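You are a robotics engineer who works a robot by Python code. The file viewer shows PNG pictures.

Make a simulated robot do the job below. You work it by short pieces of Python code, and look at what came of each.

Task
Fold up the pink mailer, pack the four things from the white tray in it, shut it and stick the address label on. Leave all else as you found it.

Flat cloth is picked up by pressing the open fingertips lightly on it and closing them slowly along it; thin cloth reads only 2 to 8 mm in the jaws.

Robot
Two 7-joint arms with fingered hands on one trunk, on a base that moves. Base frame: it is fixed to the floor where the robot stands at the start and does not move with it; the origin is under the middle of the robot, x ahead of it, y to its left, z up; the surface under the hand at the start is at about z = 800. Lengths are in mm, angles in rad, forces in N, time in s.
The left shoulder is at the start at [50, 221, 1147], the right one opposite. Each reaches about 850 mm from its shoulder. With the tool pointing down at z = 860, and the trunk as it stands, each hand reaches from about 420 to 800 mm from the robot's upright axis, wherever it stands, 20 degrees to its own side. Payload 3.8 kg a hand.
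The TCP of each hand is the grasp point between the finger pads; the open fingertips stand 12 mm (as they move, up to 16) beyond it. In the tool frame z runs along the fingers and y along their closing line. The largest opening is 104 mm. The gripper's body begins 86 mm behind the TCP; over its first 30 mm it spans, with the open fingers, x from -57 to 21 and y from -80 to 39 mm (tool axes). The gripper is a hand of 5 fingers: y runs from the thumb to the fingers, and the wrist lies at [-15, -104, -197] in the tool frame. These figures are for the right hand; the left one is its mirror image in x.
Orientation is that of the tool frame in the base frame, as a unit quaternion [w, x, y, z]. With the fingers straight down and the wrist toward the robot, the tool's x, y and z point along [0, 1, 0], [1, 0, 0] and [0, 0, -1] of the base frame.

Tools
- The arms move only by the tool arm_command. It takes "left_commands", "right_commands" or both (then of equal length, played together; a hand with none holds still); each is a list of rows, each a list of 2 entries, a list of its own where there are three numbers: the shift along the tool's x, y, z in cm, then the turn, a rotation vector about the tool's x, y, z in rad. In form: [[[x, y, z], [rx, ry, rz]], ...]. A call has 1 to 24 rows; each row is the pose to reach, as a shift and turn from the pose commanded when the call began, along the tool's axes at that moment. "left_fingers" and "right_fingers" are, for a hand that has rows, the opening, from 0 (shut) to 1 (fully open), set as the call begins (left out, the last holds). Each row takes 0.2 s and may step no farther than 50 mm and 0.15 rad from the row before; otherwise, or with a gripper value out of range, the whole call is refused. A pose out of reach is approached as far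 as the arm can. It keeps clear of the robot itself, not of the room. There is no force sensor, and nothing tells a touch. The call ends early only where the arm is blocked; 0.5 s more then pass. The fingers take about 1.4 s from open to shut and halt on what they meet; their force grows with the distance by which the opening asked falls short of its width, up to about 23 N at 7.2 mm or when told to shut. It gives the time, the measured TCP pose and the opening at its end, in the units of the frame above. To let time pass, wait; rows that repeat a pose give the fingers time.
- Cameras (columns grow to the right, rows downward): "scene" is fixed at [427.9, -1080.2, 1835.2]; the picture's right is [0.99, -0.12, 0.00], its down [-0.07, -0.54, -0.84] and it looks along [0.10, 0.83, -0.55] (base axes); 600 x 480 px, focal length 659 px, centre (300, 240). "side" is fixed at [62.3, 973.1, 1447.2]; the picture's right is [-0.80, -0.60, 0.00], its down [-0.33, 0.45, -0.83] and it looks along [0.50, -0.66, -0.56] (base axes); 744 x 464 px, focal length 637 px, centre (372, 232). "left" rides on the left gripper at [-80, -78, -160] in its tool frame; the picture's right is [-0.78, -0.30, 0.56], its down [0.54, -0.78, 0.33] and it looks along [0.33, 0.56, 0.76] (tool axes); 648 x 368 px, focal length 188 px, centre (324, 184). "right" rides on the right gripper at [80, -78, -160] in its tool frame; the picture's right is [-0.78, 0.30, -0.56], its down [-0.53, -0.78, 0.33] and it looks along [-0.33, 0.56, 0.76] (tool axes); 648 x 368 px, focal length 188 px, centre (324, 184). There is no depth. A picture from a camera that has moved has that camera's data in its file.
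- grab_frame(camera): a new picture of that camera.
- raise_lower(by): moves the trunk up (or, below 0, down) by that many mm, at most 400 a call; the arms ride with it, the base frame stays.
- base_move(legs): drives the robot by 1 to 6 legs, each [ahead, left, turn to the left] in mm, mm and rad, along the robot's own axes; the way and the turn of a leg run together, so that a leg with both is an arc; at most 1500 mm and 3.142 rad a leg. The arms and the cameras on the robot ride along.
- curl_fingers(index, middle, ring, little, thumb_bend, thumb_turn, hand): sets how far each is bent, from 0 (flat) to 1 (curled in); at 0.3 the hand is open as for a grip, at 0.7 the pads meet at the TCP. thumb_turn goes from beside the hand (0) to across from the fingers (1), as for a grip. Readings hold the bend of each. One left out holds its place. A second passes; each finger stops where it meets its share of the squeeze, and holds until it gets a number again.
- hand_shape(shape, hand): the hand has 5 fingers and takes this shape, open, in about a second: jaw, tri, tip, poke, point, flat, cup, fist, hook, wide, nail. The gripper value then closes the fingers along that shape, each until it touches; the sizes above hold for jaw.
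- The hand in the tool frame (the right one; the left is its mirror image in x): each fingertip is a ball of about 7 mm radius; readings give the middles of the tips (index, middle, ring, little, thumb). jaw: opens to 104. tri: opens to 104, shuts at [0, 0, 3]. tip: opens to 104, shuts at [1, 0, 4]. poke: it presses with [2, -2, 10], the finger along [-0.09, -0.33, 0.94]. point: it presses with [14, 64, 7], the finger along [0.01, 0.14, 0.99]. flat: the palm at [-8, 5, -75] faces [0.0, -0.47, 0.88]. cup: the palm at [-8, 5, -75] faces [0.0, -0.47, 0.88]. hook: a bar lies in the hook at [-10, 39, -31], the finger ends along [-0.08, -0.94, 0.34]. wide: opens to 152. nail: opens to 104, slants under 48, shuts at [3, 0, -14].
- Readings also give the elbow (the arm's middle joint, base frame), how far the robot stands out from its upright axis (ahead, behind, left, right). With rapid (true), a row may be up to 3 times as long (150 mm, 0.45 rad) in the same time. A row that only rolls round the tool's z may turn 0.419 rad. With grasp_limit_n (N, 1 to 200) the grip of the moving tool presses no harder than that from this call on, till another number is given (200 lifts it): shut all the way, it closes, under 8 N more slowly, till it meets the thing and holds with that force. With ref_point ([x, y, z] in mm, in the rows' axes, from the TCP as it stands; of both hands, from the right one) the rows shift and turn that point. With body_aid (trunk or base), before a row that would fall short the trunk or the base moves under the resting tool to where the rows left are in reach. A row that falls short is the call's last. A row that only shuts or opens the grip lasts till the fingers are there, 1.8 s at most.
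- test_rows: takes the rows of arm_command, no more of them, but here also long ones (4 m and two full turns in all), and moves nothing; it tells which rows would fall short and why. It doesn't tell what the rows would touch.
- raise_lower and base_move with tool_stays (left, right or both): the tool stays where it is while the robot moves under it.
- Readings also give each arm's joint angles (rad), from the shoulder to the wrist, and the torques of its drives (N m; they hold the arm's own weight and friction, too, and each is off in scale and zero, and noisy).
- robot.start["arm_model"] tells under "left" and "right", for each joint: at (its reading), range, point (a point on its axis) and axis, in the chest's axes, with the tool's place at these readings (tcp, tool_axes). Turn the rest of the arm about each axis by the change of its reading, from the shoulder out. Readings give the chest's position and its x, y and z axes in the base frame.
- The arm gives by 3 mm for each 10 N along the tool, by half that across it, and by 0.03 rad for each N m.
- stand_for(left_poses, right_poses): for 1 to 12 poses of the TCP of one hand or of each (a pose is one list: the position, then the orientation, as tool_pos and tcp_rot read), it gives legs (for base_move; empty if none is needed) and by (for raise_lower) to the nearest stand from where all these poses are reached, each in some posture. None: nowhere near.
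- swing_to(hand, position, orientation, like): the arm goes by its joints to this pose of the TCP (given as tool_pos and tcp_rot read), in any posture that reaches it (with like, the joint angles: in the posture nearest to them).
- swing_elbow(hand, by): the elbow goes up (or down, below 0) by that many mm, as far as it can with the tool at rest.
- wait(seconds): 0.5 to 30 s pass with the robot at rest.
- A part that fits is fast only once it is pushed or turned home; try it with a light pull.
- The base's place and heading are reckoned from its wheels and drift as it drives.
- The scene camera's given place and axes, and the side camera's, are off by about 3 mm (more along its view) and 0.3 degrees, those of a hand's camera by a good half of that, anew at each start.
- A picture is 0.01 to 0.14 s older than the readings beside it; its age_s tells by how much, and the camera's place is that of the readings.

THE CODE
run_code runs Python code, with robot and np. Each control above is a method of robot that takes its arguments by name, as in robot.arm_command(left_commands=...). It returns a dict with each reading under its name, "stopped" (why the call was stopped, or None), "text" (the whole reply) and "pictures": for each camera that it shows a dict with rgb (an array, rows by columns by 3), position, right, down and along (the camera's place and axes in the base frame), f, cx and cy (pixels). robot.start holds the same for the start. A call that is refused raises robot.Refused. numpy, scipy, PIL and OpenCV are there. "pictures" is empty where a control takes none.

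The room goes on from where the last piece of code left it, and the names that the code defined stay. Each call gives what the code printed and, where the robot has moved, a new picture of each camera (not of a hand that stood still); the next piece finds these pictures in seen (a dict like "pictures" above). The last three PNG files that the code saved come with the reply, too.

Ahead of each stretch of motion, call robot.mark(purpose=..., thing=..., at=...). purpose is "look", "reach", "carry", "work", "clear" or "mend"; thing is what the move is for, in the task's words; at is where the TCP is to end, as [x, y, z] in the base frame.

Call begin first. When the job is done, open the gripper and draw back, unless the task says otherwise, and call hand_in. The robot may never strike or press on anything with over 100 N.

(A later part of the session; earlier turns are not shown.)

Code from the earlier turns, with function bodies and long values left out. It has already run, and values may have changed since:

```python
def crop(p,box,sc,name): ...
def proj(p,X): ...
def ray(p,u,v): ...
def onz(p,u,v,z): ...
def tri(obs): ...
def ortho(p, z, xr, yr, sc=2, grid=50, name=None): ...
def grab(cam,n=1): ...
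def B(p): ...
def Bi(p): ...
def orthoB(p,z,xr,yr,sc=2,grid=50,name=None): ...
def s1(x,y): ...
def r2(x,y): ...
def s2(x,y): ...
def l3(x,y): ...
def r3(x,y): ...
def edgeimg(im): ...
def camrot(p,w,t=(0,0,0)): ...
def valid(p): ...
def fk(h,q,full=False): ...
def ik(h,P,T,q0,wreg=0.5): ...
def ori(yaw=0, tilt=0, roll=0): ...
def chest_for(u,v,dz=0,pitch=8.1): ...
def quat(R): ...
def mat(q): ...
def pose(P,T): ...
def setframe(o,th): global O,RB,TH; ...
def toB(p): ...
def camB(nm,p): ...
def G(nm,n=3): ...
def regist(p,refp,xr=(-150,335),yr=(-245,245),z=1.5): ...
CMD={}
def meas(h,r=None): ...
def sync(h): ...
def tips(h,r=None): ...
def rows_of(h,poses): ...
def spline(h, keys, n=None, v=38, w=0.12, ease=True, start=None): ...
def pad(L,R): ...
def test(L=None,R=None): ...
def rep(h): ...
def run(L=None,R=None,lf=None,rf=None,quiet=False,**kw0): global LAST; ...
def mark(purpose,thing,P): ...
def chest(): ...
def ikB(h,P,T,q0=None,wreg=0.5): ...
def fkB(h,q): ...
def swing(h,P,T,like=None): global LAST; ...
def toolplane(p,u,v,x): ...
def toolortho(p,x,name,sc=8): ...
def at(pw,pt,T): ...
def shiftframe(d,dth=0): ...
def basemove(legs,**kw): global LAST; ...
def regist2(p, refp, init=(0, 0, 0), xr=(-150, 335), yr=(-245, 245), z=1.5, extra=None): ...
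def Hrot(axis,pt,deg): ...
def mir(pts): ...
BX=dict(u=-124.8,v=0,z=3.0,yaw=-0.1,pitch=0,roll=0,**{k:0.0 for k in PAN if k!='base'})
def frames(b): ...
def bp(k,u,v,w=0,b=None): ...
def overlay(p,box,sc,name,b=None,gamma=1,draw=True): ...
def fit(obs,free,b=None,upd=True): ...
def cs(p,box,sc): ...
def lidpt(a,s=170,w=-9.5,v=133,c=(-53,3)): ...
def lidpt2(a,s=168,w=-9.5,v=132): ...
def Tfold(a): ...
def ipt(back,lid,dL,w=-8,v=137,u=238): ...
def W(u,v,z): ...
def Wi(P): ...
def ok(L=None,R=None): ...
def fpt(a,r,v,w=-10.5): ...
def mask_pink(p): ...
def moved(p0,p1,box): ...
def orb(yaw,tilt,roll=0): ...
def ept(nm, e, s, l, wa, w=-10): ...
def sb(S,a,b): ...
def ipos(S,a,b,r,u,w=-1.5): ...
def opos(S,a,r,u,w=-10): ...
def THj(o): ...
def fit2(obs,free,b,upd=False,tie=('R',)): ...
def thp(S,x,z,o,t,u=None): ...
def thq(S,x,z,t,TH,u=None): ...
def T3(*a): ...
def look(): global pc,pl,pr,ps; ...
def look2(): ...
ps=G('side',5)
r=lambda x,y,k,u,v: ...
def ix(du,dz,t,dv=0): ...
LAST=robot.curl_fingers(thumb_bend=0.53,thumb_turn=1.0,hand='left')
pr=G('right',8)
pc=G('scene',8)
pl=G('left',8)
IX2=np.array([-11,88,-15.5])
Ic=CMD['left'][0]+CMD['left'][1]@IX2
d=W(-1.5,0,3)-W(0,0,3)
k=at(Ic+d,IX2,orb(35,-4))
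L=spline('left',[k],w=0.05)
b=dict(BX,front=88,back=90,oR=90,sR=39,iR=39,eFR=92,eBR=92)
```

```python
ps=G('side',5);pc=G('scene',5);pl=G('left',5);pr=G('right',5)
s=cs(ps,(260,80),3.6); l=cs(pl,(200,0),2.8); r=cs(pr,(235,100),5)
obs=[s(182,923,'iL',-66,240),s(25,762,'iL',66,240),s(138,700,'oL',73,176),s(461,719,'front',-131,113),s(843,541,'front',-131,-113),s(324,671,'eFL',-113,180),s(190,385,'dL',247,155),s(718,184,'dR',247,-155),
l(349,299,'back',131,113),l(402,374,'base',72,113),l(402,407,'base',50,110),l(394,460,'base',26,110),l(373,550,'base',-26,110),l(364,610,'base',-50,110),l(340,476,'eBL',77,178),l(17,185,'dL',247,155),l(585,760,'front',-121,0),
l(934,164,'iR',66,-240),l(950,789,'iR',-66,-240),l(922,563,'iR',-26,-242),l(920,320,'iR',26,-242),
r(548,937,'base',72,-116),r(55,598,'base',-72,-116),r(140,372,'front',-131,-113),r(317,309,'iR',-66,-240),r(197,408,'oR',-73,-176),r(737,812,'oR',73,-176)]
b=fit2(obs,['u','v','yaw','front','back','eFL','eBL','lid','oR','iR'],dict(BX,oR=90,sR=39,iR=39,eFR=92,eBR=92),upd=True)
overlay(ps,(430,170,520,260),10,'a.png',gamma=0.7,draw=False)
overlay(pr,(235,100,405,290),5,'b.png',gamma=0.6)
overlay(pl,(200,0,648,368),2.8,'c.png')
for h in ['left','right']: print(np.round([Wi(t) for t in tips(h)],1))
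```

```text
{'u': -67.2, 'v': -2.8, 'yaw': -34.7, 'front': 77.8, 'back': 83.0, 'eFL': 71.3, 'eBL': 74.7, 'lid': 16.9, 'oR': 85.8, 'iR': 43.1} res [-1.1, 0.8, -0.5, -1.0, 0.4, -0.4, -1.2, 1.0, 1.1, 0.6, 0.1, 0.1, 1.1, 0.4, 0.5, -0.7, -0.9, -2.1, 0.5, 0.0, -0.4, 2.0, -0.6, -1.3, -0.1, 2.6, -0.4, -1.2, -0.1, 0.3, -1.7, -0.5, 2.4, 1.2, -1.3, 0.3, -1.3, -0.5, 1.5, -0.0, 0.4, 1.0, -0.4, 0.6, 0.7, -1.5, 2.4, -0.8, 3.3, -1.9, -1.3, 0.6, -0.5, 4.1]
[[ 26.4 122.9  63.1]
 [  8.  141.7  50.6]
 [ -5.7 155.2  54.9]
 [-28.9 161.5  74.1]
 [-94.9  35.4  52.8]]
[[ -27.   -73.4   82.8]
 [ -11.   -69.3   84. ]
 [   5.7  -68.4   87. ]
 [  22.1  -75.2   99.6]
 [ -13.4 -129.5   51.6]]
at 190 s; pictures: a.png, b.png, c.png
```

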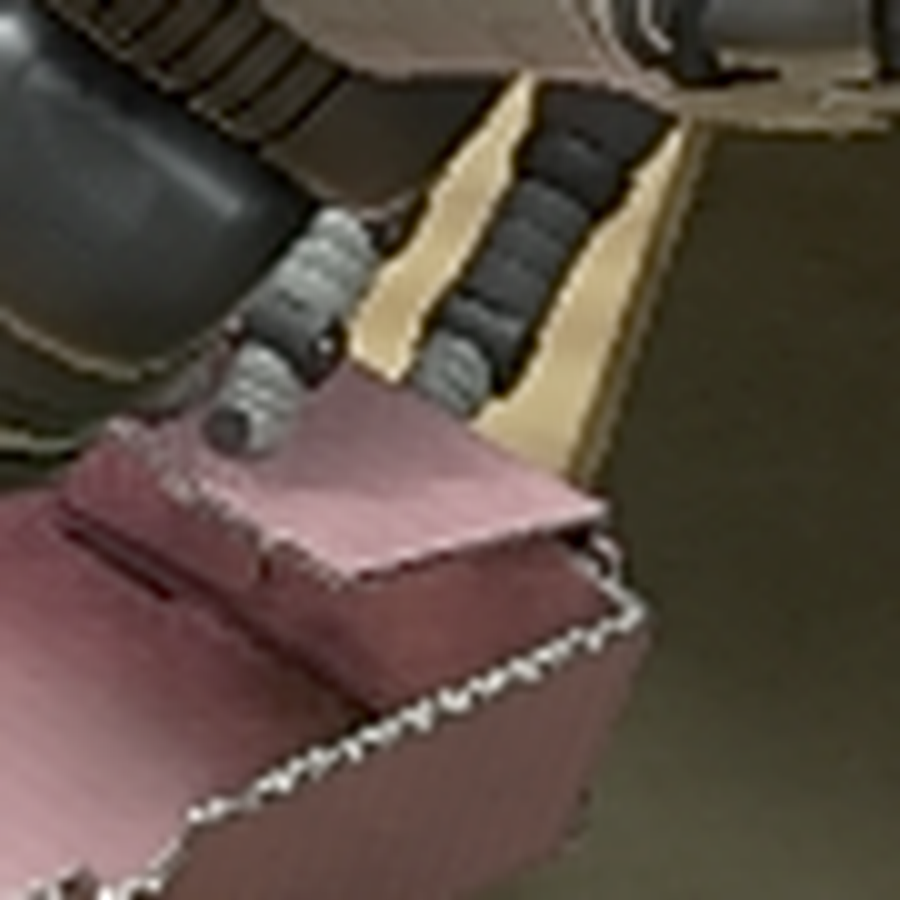

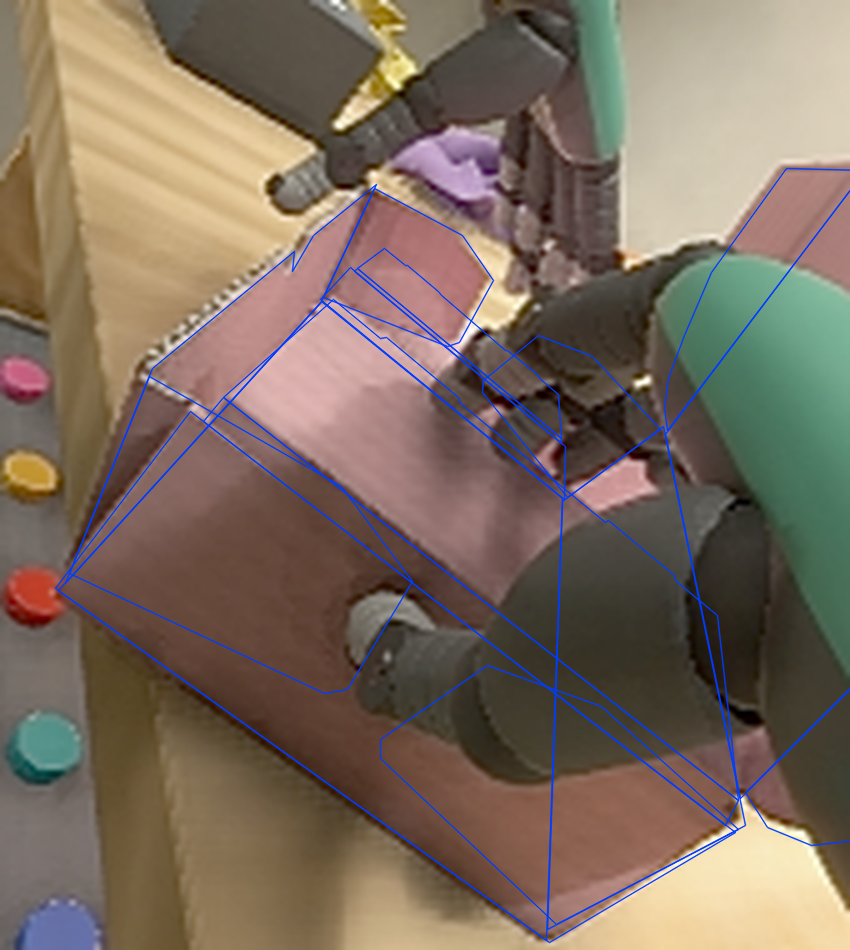

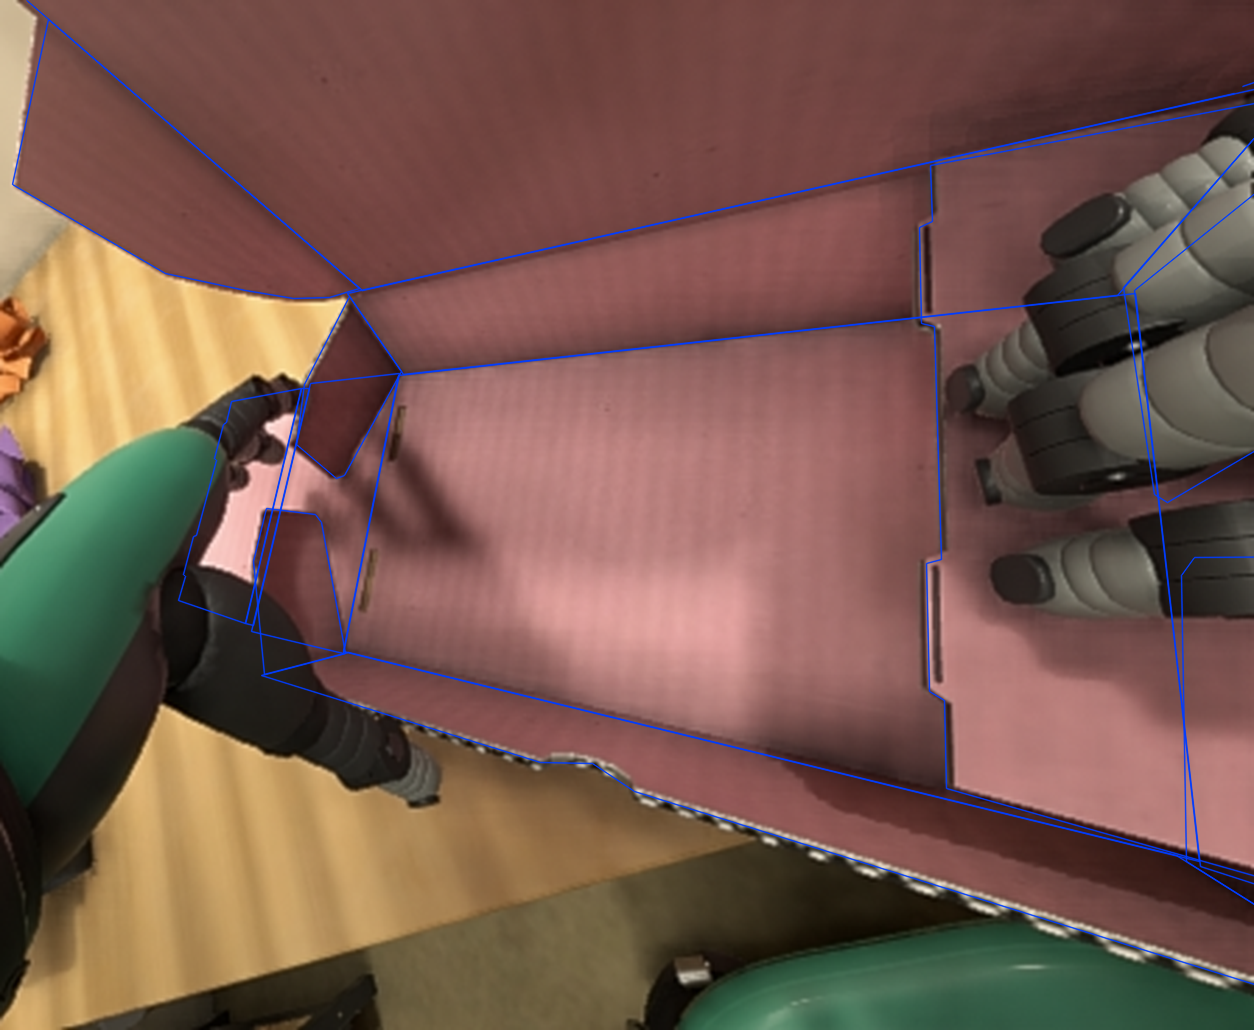

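```python
def theta(x,z,a=90,off=8.5):
    best=None
    for b_ in np.arange(60,185,0.5):
        A=np.radians(a); p=np.array([116+60*np.cos(A),3+60*np.sin(A)])
        A1=A+np.radians(b_/2); p=p+6*np.array([np.cos(A1),np.sin(A1)]); A2=A+np.radians(b_)
        d=np.array([np.cos(A2),np.sin(A2)]); n=np.array([d[1],-d[0]])
        q=np.array([x,z])-p
        if q@n>=off: return round(a+b_,1),round(float(q@d),1)
    return None
for t in tips('right')[:3]:
    w=Wi(t); print(np.round(w,1),theta(-w[1],w[2],85.8))
THR=np.array([3.5,-12.6,1.8])
for nm,F in [('0.35',[-2,52,4]),('0.44',[-2,41,3.5]),('0.55',[-2,26,4]),('0.62',[-2,17,4])]:
  for t,z in [(30,51),(24,50),(18,49),(12,48),(6,46),(0,44),(-6,42)]:
    P,T=thq('R',125.5,z,t,THR,-18); w=Wi(P+T@F); print(nm,t,np.round(w,1),theta(-w[1],w[2]),ok(R=spline('right',[(P,T)])) if nm=='0.35' else '')
```

```text
[-27.  -73.4  82.8] (np.float64(171.3), 45.1)
[-11.  -69.3  84. ] (np.float64(170.8), 49.3)
[  5.7 -68.4  87. ] (np.float64(167.8), 51.4)
0.35 30 [-12.5 -68.5  81.4] (np.float64(173.5), 44.8) True
0.35 24 [-12.5 -65.6  74.3] (np.float64(182.0), 45.8) True
0.35 18 [-12.5 -63.4  66.9] (np.float64(190.5), 47.2) True
0.35 12 [-12.5 -61.9  59.3] (np.float64(198.5), 49.0) True
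0.35 6 [-12.5 -61.   50.6] (np.float64(207.0), 51.5) True
0.35 0 [-12.5 -60.9  41.8] (np.float64(215.0), 54.5) True
0.35 -6 [-12.5 -61.5  33.1] (np.float64(222.0), 58.1) True
0.44 30 [-12.5 -78.2  76.3] (np.float64(179.5), 33.6) 
0.44 24 [-12.5 -75.8  70.2] (np.float64(188.5), 34.7) 
0.44 18 [-12.5 -74.   63.9] (np.float64(197.5), 36.2) 
0.44 12 [-12.5 -72.7  57.5] (np.float64(205.5), 38.2) 
0.44 6 [-12.5 -72.   49.9] (np.float64(214.5), 40.9) 
0.44 0 [-12.5 -71.9  42.3] (np.float64(222.0), 44.2) 
0.44 -6 [-12.5 -72.4  34.7] (np.float64(229.0), 47.9) 
0.55 30 [-12.5 -91.   68.4] (np.float64(199.5), 18.3) 
0.55 24 [-12.5 -89.3  63.7] (np.float64(209.5), 19.8) 
0.55 18 [-12.5 -88.1  58.8] (np.float64(218.5), 21.8) 
0.55 12 [-12.5 -87.3  53.9] (np.float64(225.5), 24.4) 
0.55 6 [-12.5 -86.9  47.8] (np.float64(233.5), 27.6) 
0.55 0 [-12.5 -86.9  41.8] (np.float64(239.5), 31.5) 
0.55 -6 [-12.5 -87.3  35.8] (np.float64(245.0), 35.5) 
0.62 30 [-12.5 -98.8  63.9] (np.float64(232.5), 7.9) 
0.62 24 [-12.5 -97.6  60. ] (np.float64(239.5), 10.3) 
0.62 18 [-12.5 -96.7  56.1] (np.float64(244.5), 13.3) 
0.62 12 [-12.5 -96.1  52. ] (np.float64(248.5), 16.4) 
0.62 6 [-12.5 -95.8  46.9] (np.float64(253.0), 20.4) 
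0.62 0 [-12.5 -95.9  41.8] (np.float64(256.5), 24.6) 
0.62 -6 [-12.5 -96.3  36.7] (np.float64(259.5), 28.9)
at 190 s; pictures: scene, side
```

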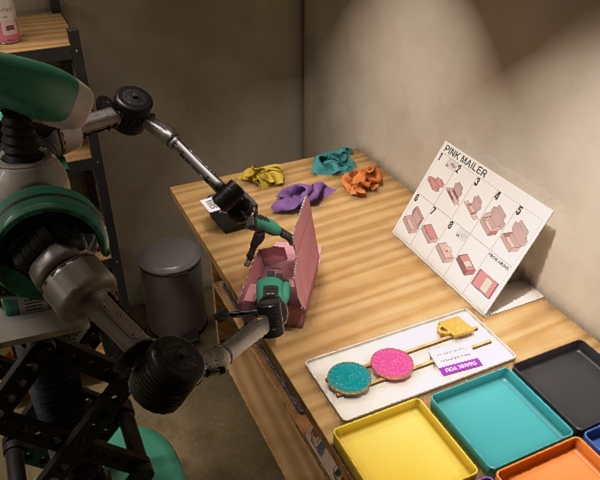

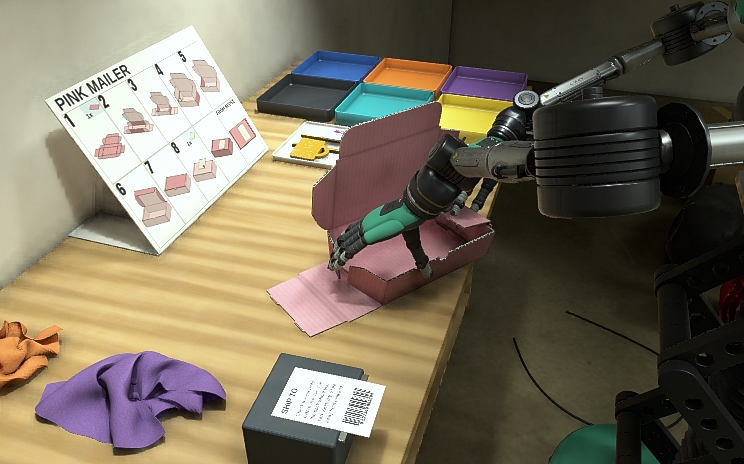

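```python
keys=[thq('R',126,51,28,THR,-20),thq('R',125.5,49.5,20,THR,-21),thq('R',125.5,48,13,THR,-21)]
R=spline('right',keys,w=0.06); print(len(R),ok(R=R))
mark('work','right inner wall of the pink mailer',keys[-1][0])
run(R=R)
for h in ['left','right']: print(np.round([Wi(t) for t in tips(h)],1))
look()
b=dict(BX,oR=90,sR=53,iR=53)
overlay(ps,(260,80,530,380),3.6,'a.png',b)
overlay(pr,(200,60,420,310),4,'b.png',b,gamma=0.6)
overlay(pl,(200,0,648,368),2.8,'c.png',b)
```

```text
10 True
EXTRA ["right joints allow a turn about the tool's z of: [0.0, -5.236]"]
right P [-146.8  -86.8   54.3] err [-0.6 -0.5  1.7] rot [-0.001 -0.002 -0.002] w 48.9 elbow [-354. -411.  453.]
   q [1.878, 0.754, -2.489, 1.895, -0.658, -0.119, 2.239] tau [14.57, -0.68, 7.62, 0.15, 0.1, -0.29, 0.18]
   tips tool [[5.5, 51.8, 3.9], [-11.4, 51.5, 4.0], [-27.2, 53.7, -0.7], [-42.0, 51.4, -16.5], [3.5, -12.6, 1.8]]
   index [-122.   -41.5   62.2] thumb [-156.4  -94.5   49.7]
[[  26.3  123.1   63.3]
 [   7.9  141.8   50.8]
 [  -5.8  155.3   55.1]
 [ -29.   161.6   74.3]
 [-101.8   46.5   51.9]]
[[ -23.1  -63.    62.2]
 [  -6.2  -63.3   62. ]
 [   9.6  -62.2   67.2]
 [  24.3  -68.1   82.1]
 [ -21.2 -126.2   49.7]]
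at 192 s; pictures: scene, right, side, a.png, b.png, c.png
```

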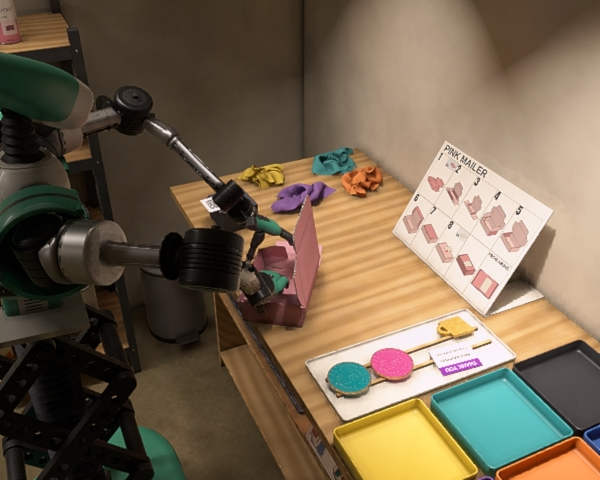

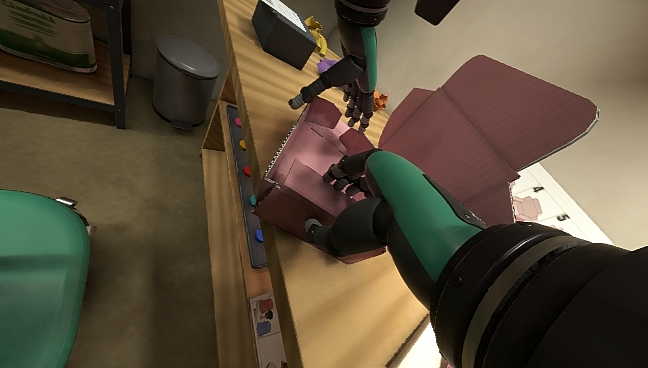

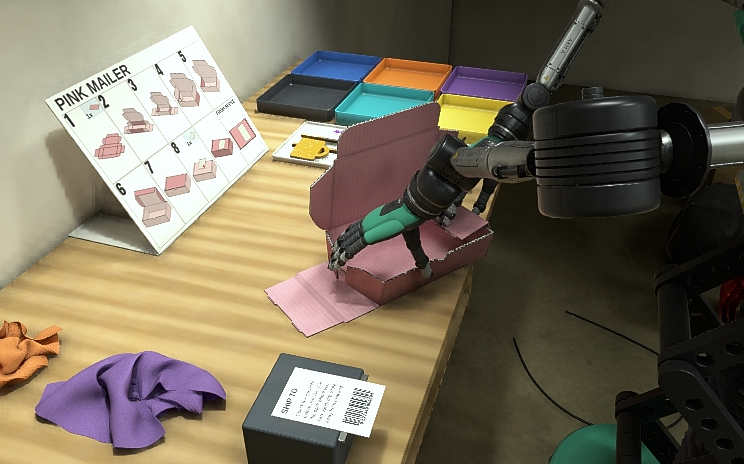

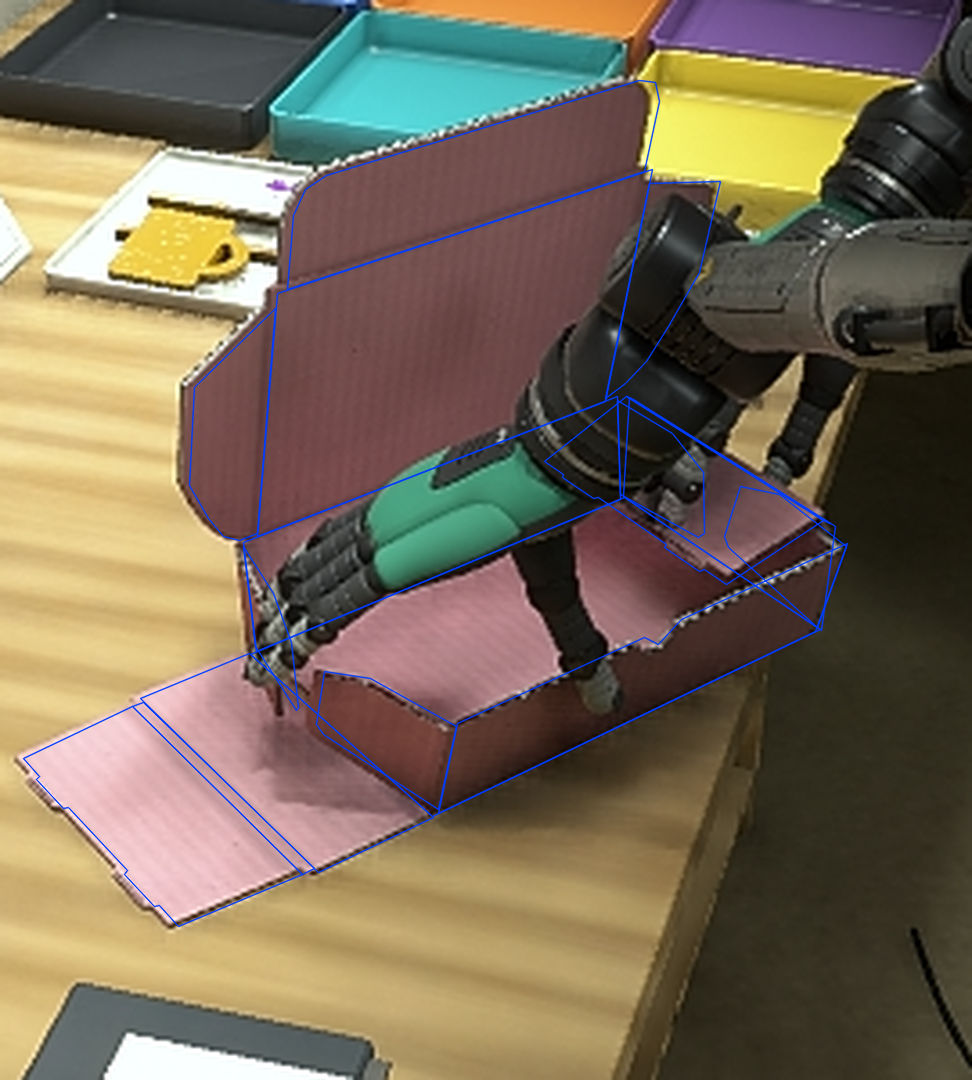

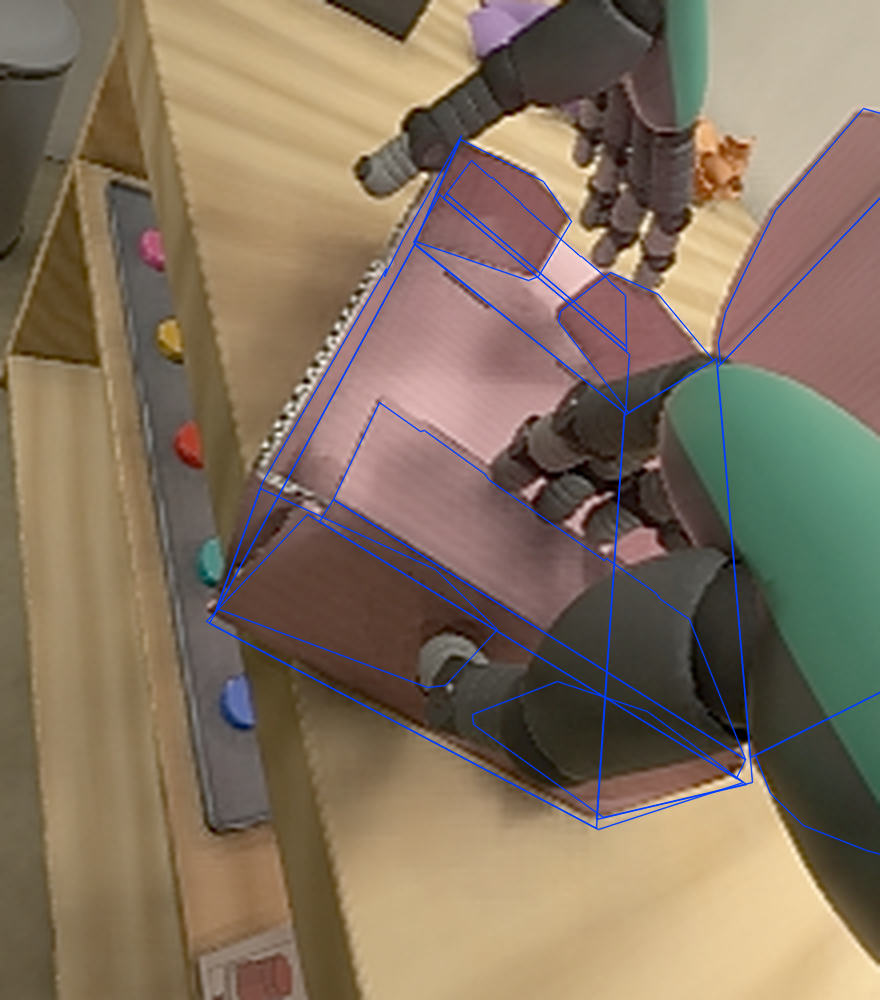

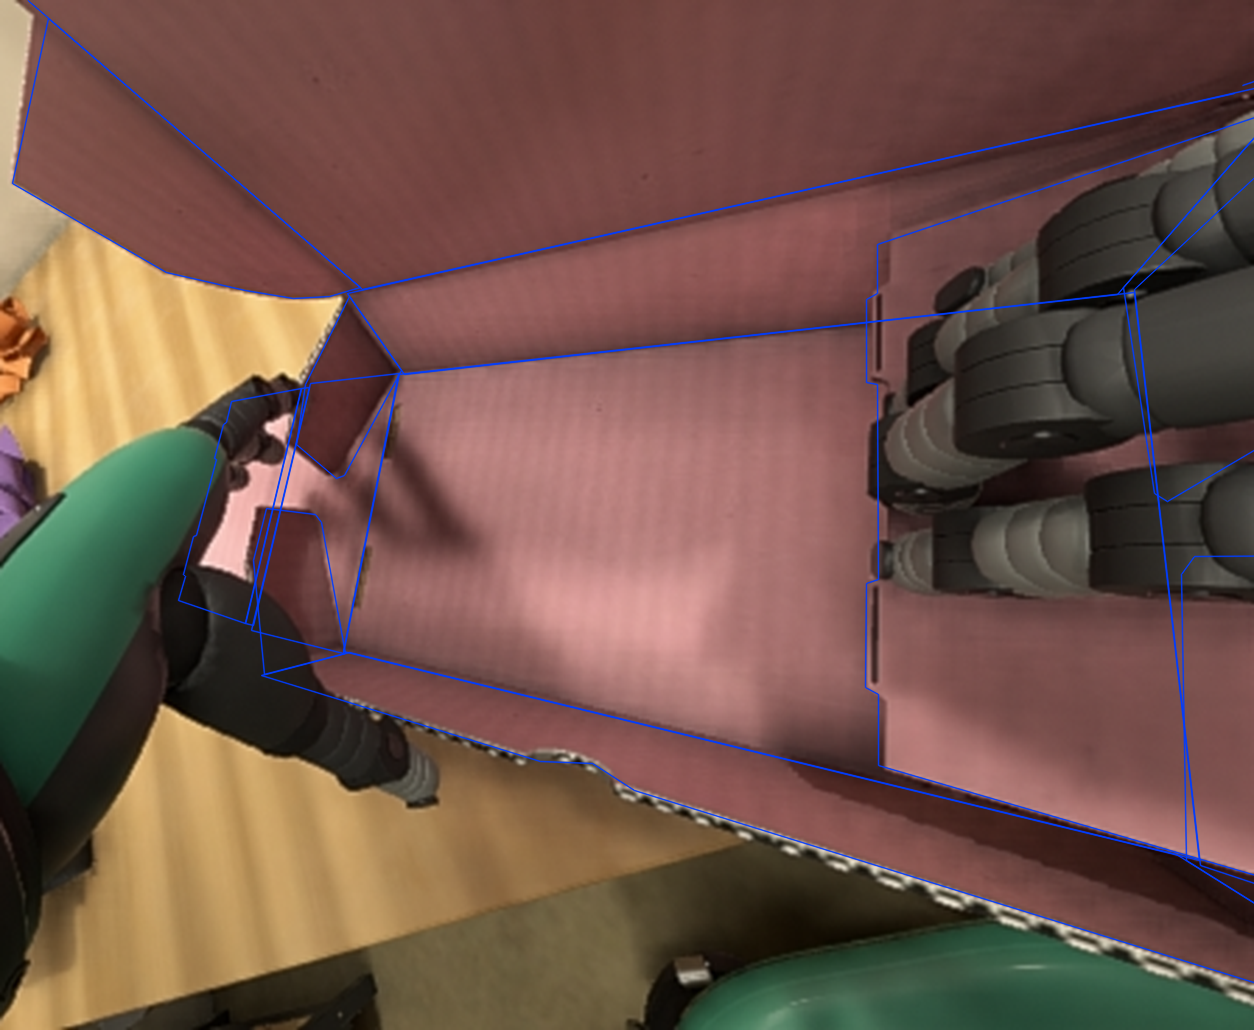

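```python
BX.update(v=BX['v']+2,u=BX['u']+1)
mark('work','right inner wall of the pink mailer',thq('R',125.5,46,6,THR,-21)[0])
LAST=robot.curl_fingers(index=0.46,middle=0.46,ring=0.46,little=0.42,hand='right')
print(LAST['right_bend']); print(np.round([Wi(t) for t in tips('right')],1))
keys=[thq('R',126.5,45,6,THR,-21)]
R=spline('right',keys,w=0.05); print(len(R),ok(R=R))
run(R=R)
for h in ['left','right']: print(np.round([Wi(t) for t in tips(h)],1))
look()
b=dict(BX,oR=90,sR=63,iR=63)
overlay(ps,(260,80,530,380),3.6,'a.png',b)
overlay(pr,(200,60,420,310),4,'b.png',b,gamma=0.6)
overlay(pl,(200,0,648,368),2.8,'c.png',b)
```

```text
[0.42, 0.43, 0.46, 0.43, 0.67, 0.99]
[[ -22.8  -73.9   58.9]
 [  -4.8  -74.3   60.5]
 [   9.7  -78.6   63.7]
 [  24.5  -76.9   77.5]
 [ -21.  -128.1   50. ]]
4 True
EXTRA ["right joints allow a turn about the tool's z of: [2.793, -6.283]"]
right P [-146.6  -84.9   51.1] err [-1.1 -0.2  3. ] rot [ 0.005 -0.001 -0.002] w 36.5 elbow [-335. -378.  474.]
   q [1.955, 0.625, -2.555, 1.862, -0.017, -0.079, 1.738] tau [13.84, -0.22, 6.77, -0.66, 0.1, -0.02, 0.2]
   tips tool [[5.9, 40.7, 5.1], [-12.4, 41.0, 4.0], [-27.1, 38.8, -0.2], [-42.0, 43.6, -13.2], [3.6, -11.2, 1.4]]
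   index [-128.1  -47.9   50.5] thumb [-155.9  -91.9   48.5]
[[  26.6  120.7   63.4]
 [   8.1  139.4   50.9]
 [  -5.6  152.9   55.3]
 [ -28.8  159.1   74.4]
 [-101.3   43.7   52.3]]
[[ -24.1  -73.9   50.5]
 [  -5.8  -73.8   51.6]
 [   8.9  -76.4   55.5]
 [  23.8  -73.1   68.9]
 [ -21.9 -125.9   48.5]]
at 195 s; pictures: scene, right, side, a.png, b.png, c.png
```

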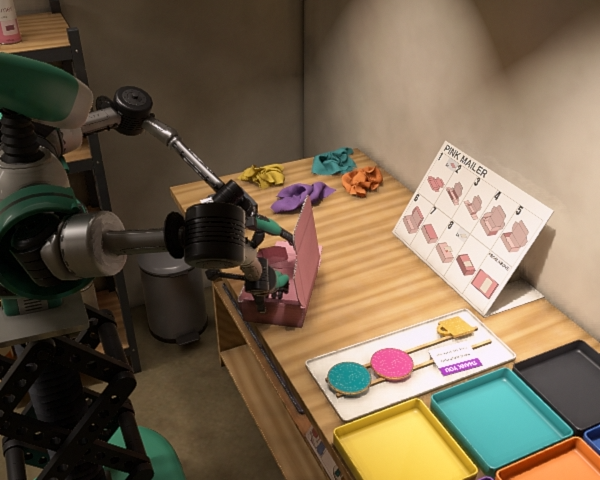

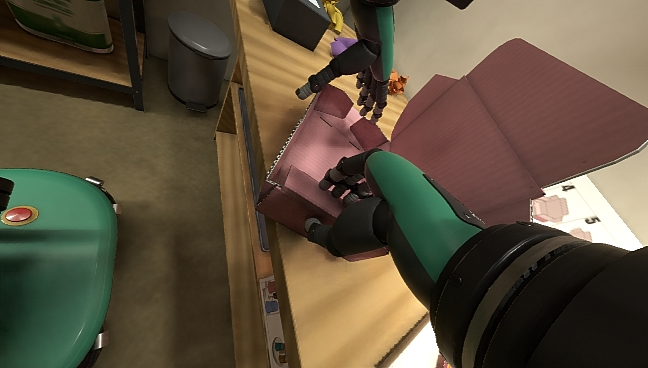

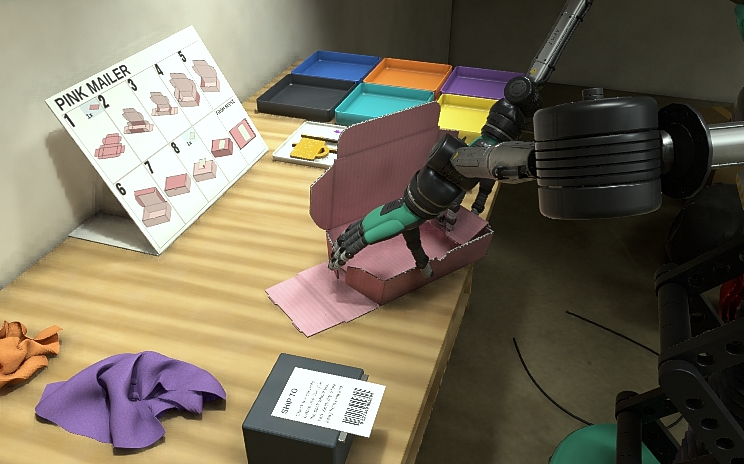

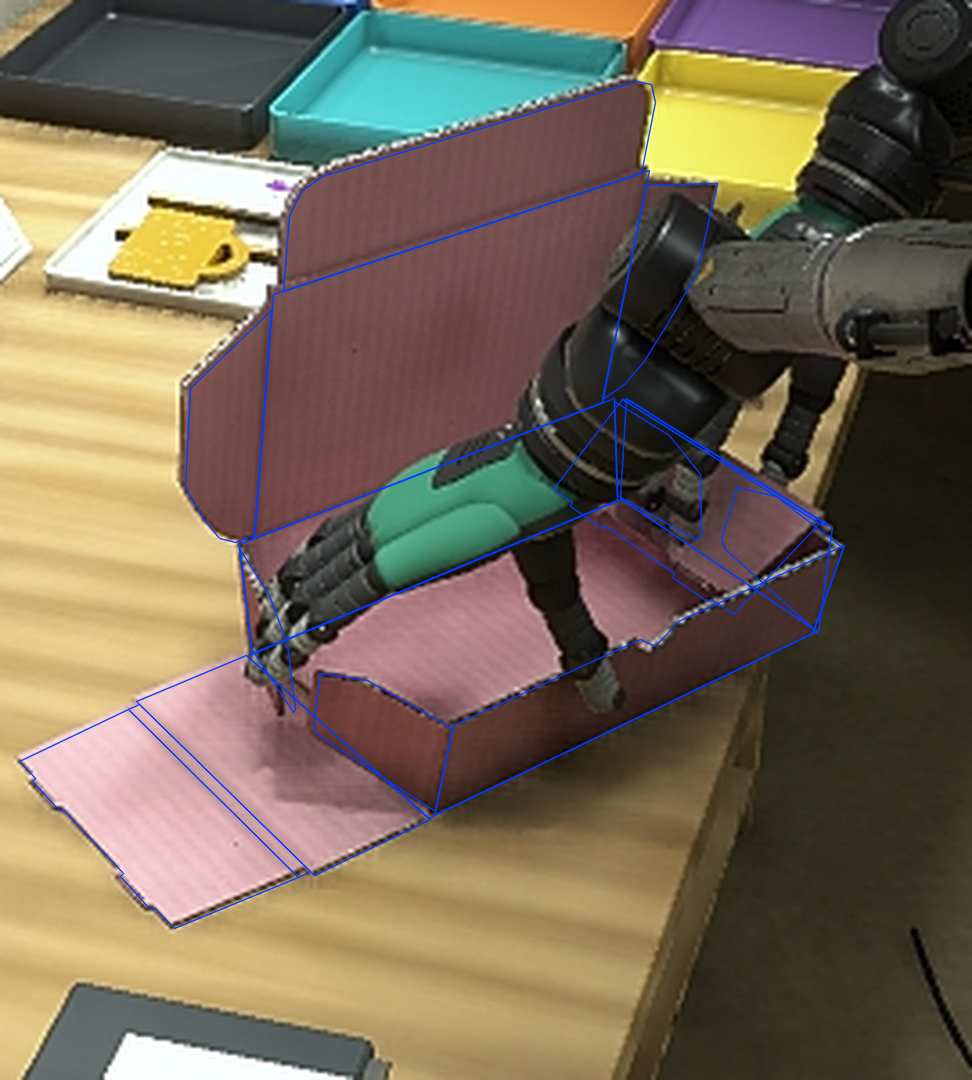

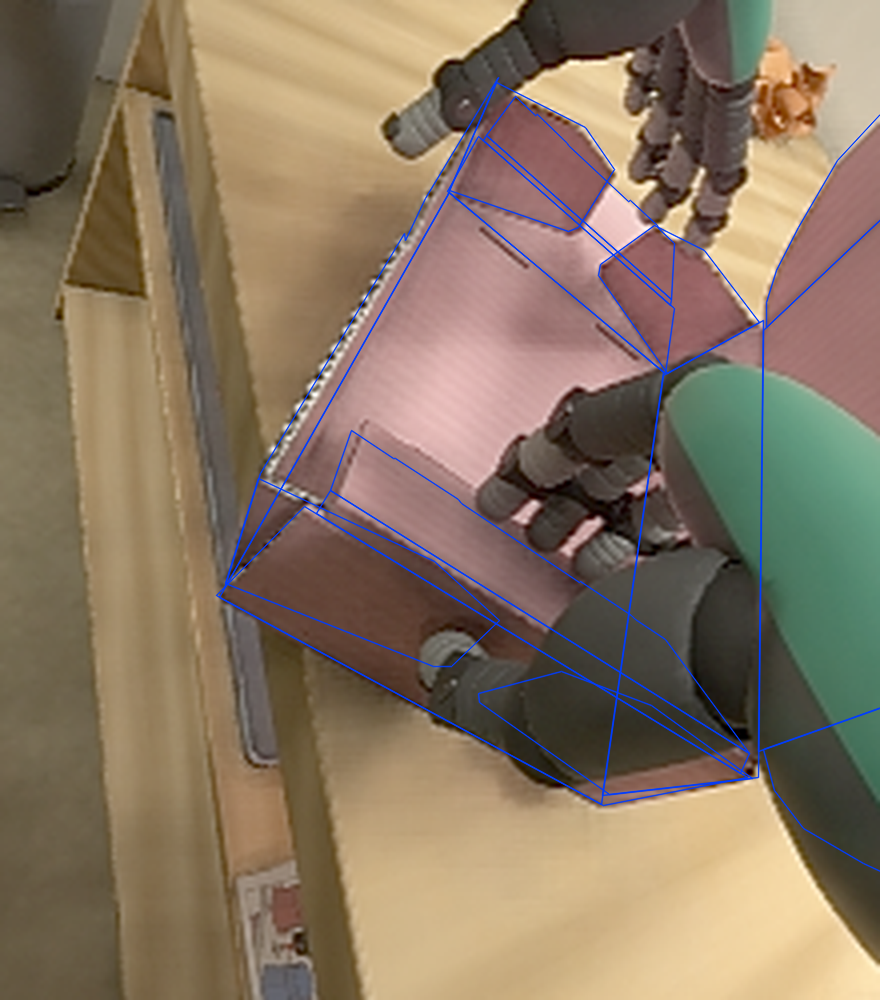

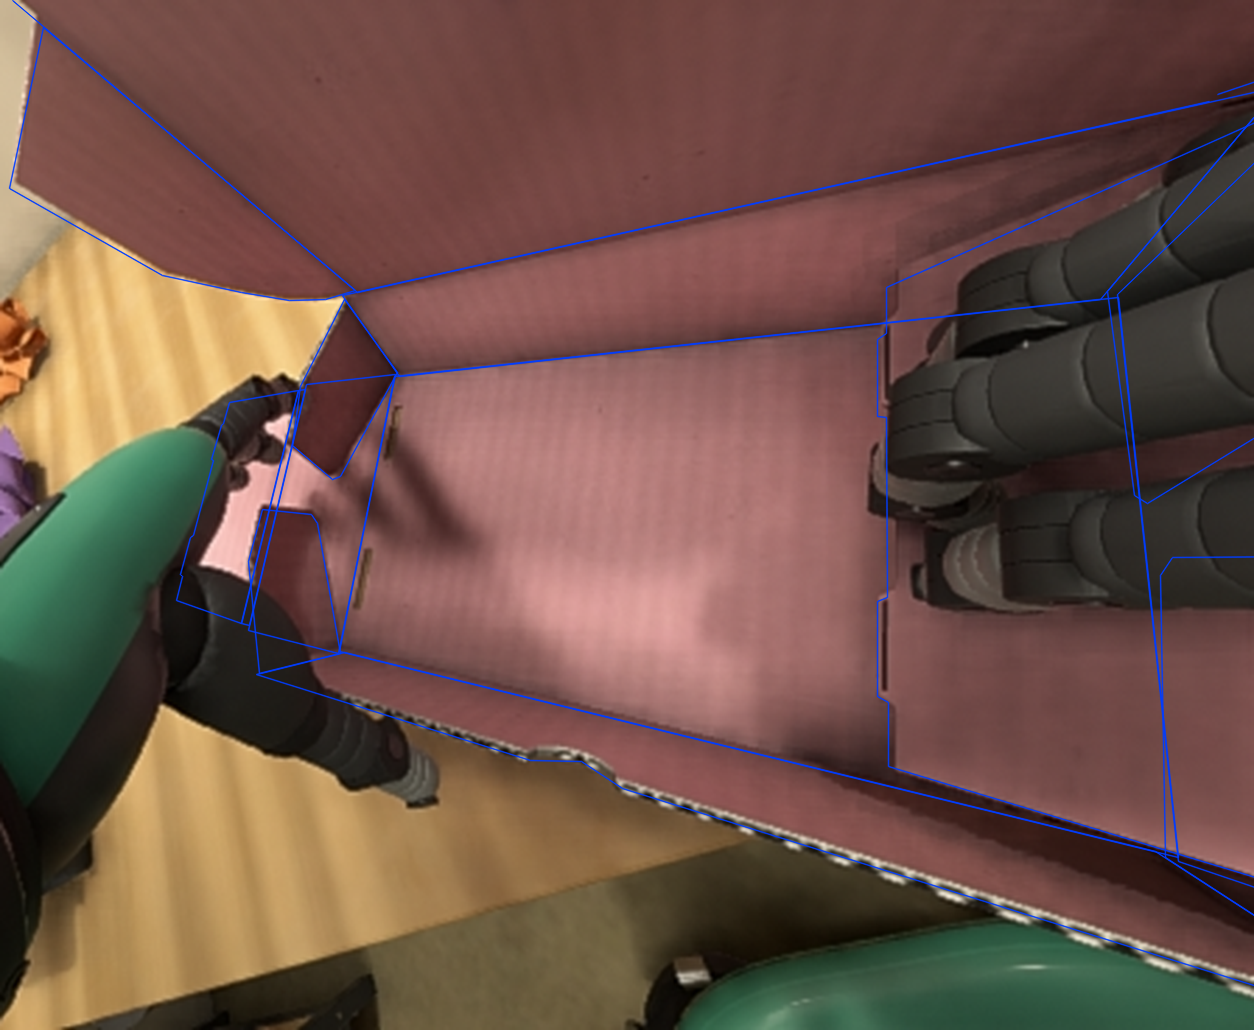

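```python
LAST=robot.curl_fingers(index=0.57,middle=0.57,ring=0.57,little=0.5,hand='right')
print(LAST['right_bend']); rep('right')
for h in ['left','right']: print(np.round([Wi(t) for t in tips(h)],1))
for t in tips('right')[:3]:
    w=Wi(t); print(theta(-w[1],w[2]))
look()
b=dict(BX,oR=90,sR=70,iR=70)
overlay(ps,(260,80,530,380),3.6,'a.png',b)
overlay(pr,(200,60,420,310),4,'b.png',b,gamma=0.6)
overlay(pl,(200,0,648,368),2.8,'c.png',b)
```

```text
[0.51, 0.49, 0.55, 0.4, 0.65, 0.99]
right P [-144.9  -83.2   53.7] err [0.6 1.5 5.6] rot [ 0.007 -0.009  0.002] w 30.6 elbow [-334. -379.  477.]
   q [1.957, 0.627, -2.552, 1.866, -0.019, -0.084, 1.733] tau [11.74, 0.05, 3.62, -0.4, 0.1, 0.15, 0.22]
   tips tool [[7.7, 31.6, 4.8], [-11.0, 32.6, 5.4], [-28.4, 25.7, 0.6], [-45.2, 46.9, -13.7], [5.3, -13.5, 3.0]]
   index [-133.1  -52.5   52.6] thumb [-156.7  -90.9   49.1]
[[  26.4  120.7   62.9]
 [   8.   139.4   50.3]
 [  -5.8  152.9   54.6]
 [ -28.9  159.3   73.8]
 [-101.7   44.    52.2]]
[[ -25.6  -80.6   52.6]
 [  -6.9  -79.5   52.1]
 [  10.5  -86.9   56.2]
 [  27.2  -67.4   72.9]
 [ -23.1 -125.6   49.1]]
(np.float64(219.0), 31.5)
(np.float64(218.0), 32.8)
(np.float64(221.5), 23.9)
at 196 s; pictures: scene, right, side, a.png, b.png, c.png
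```

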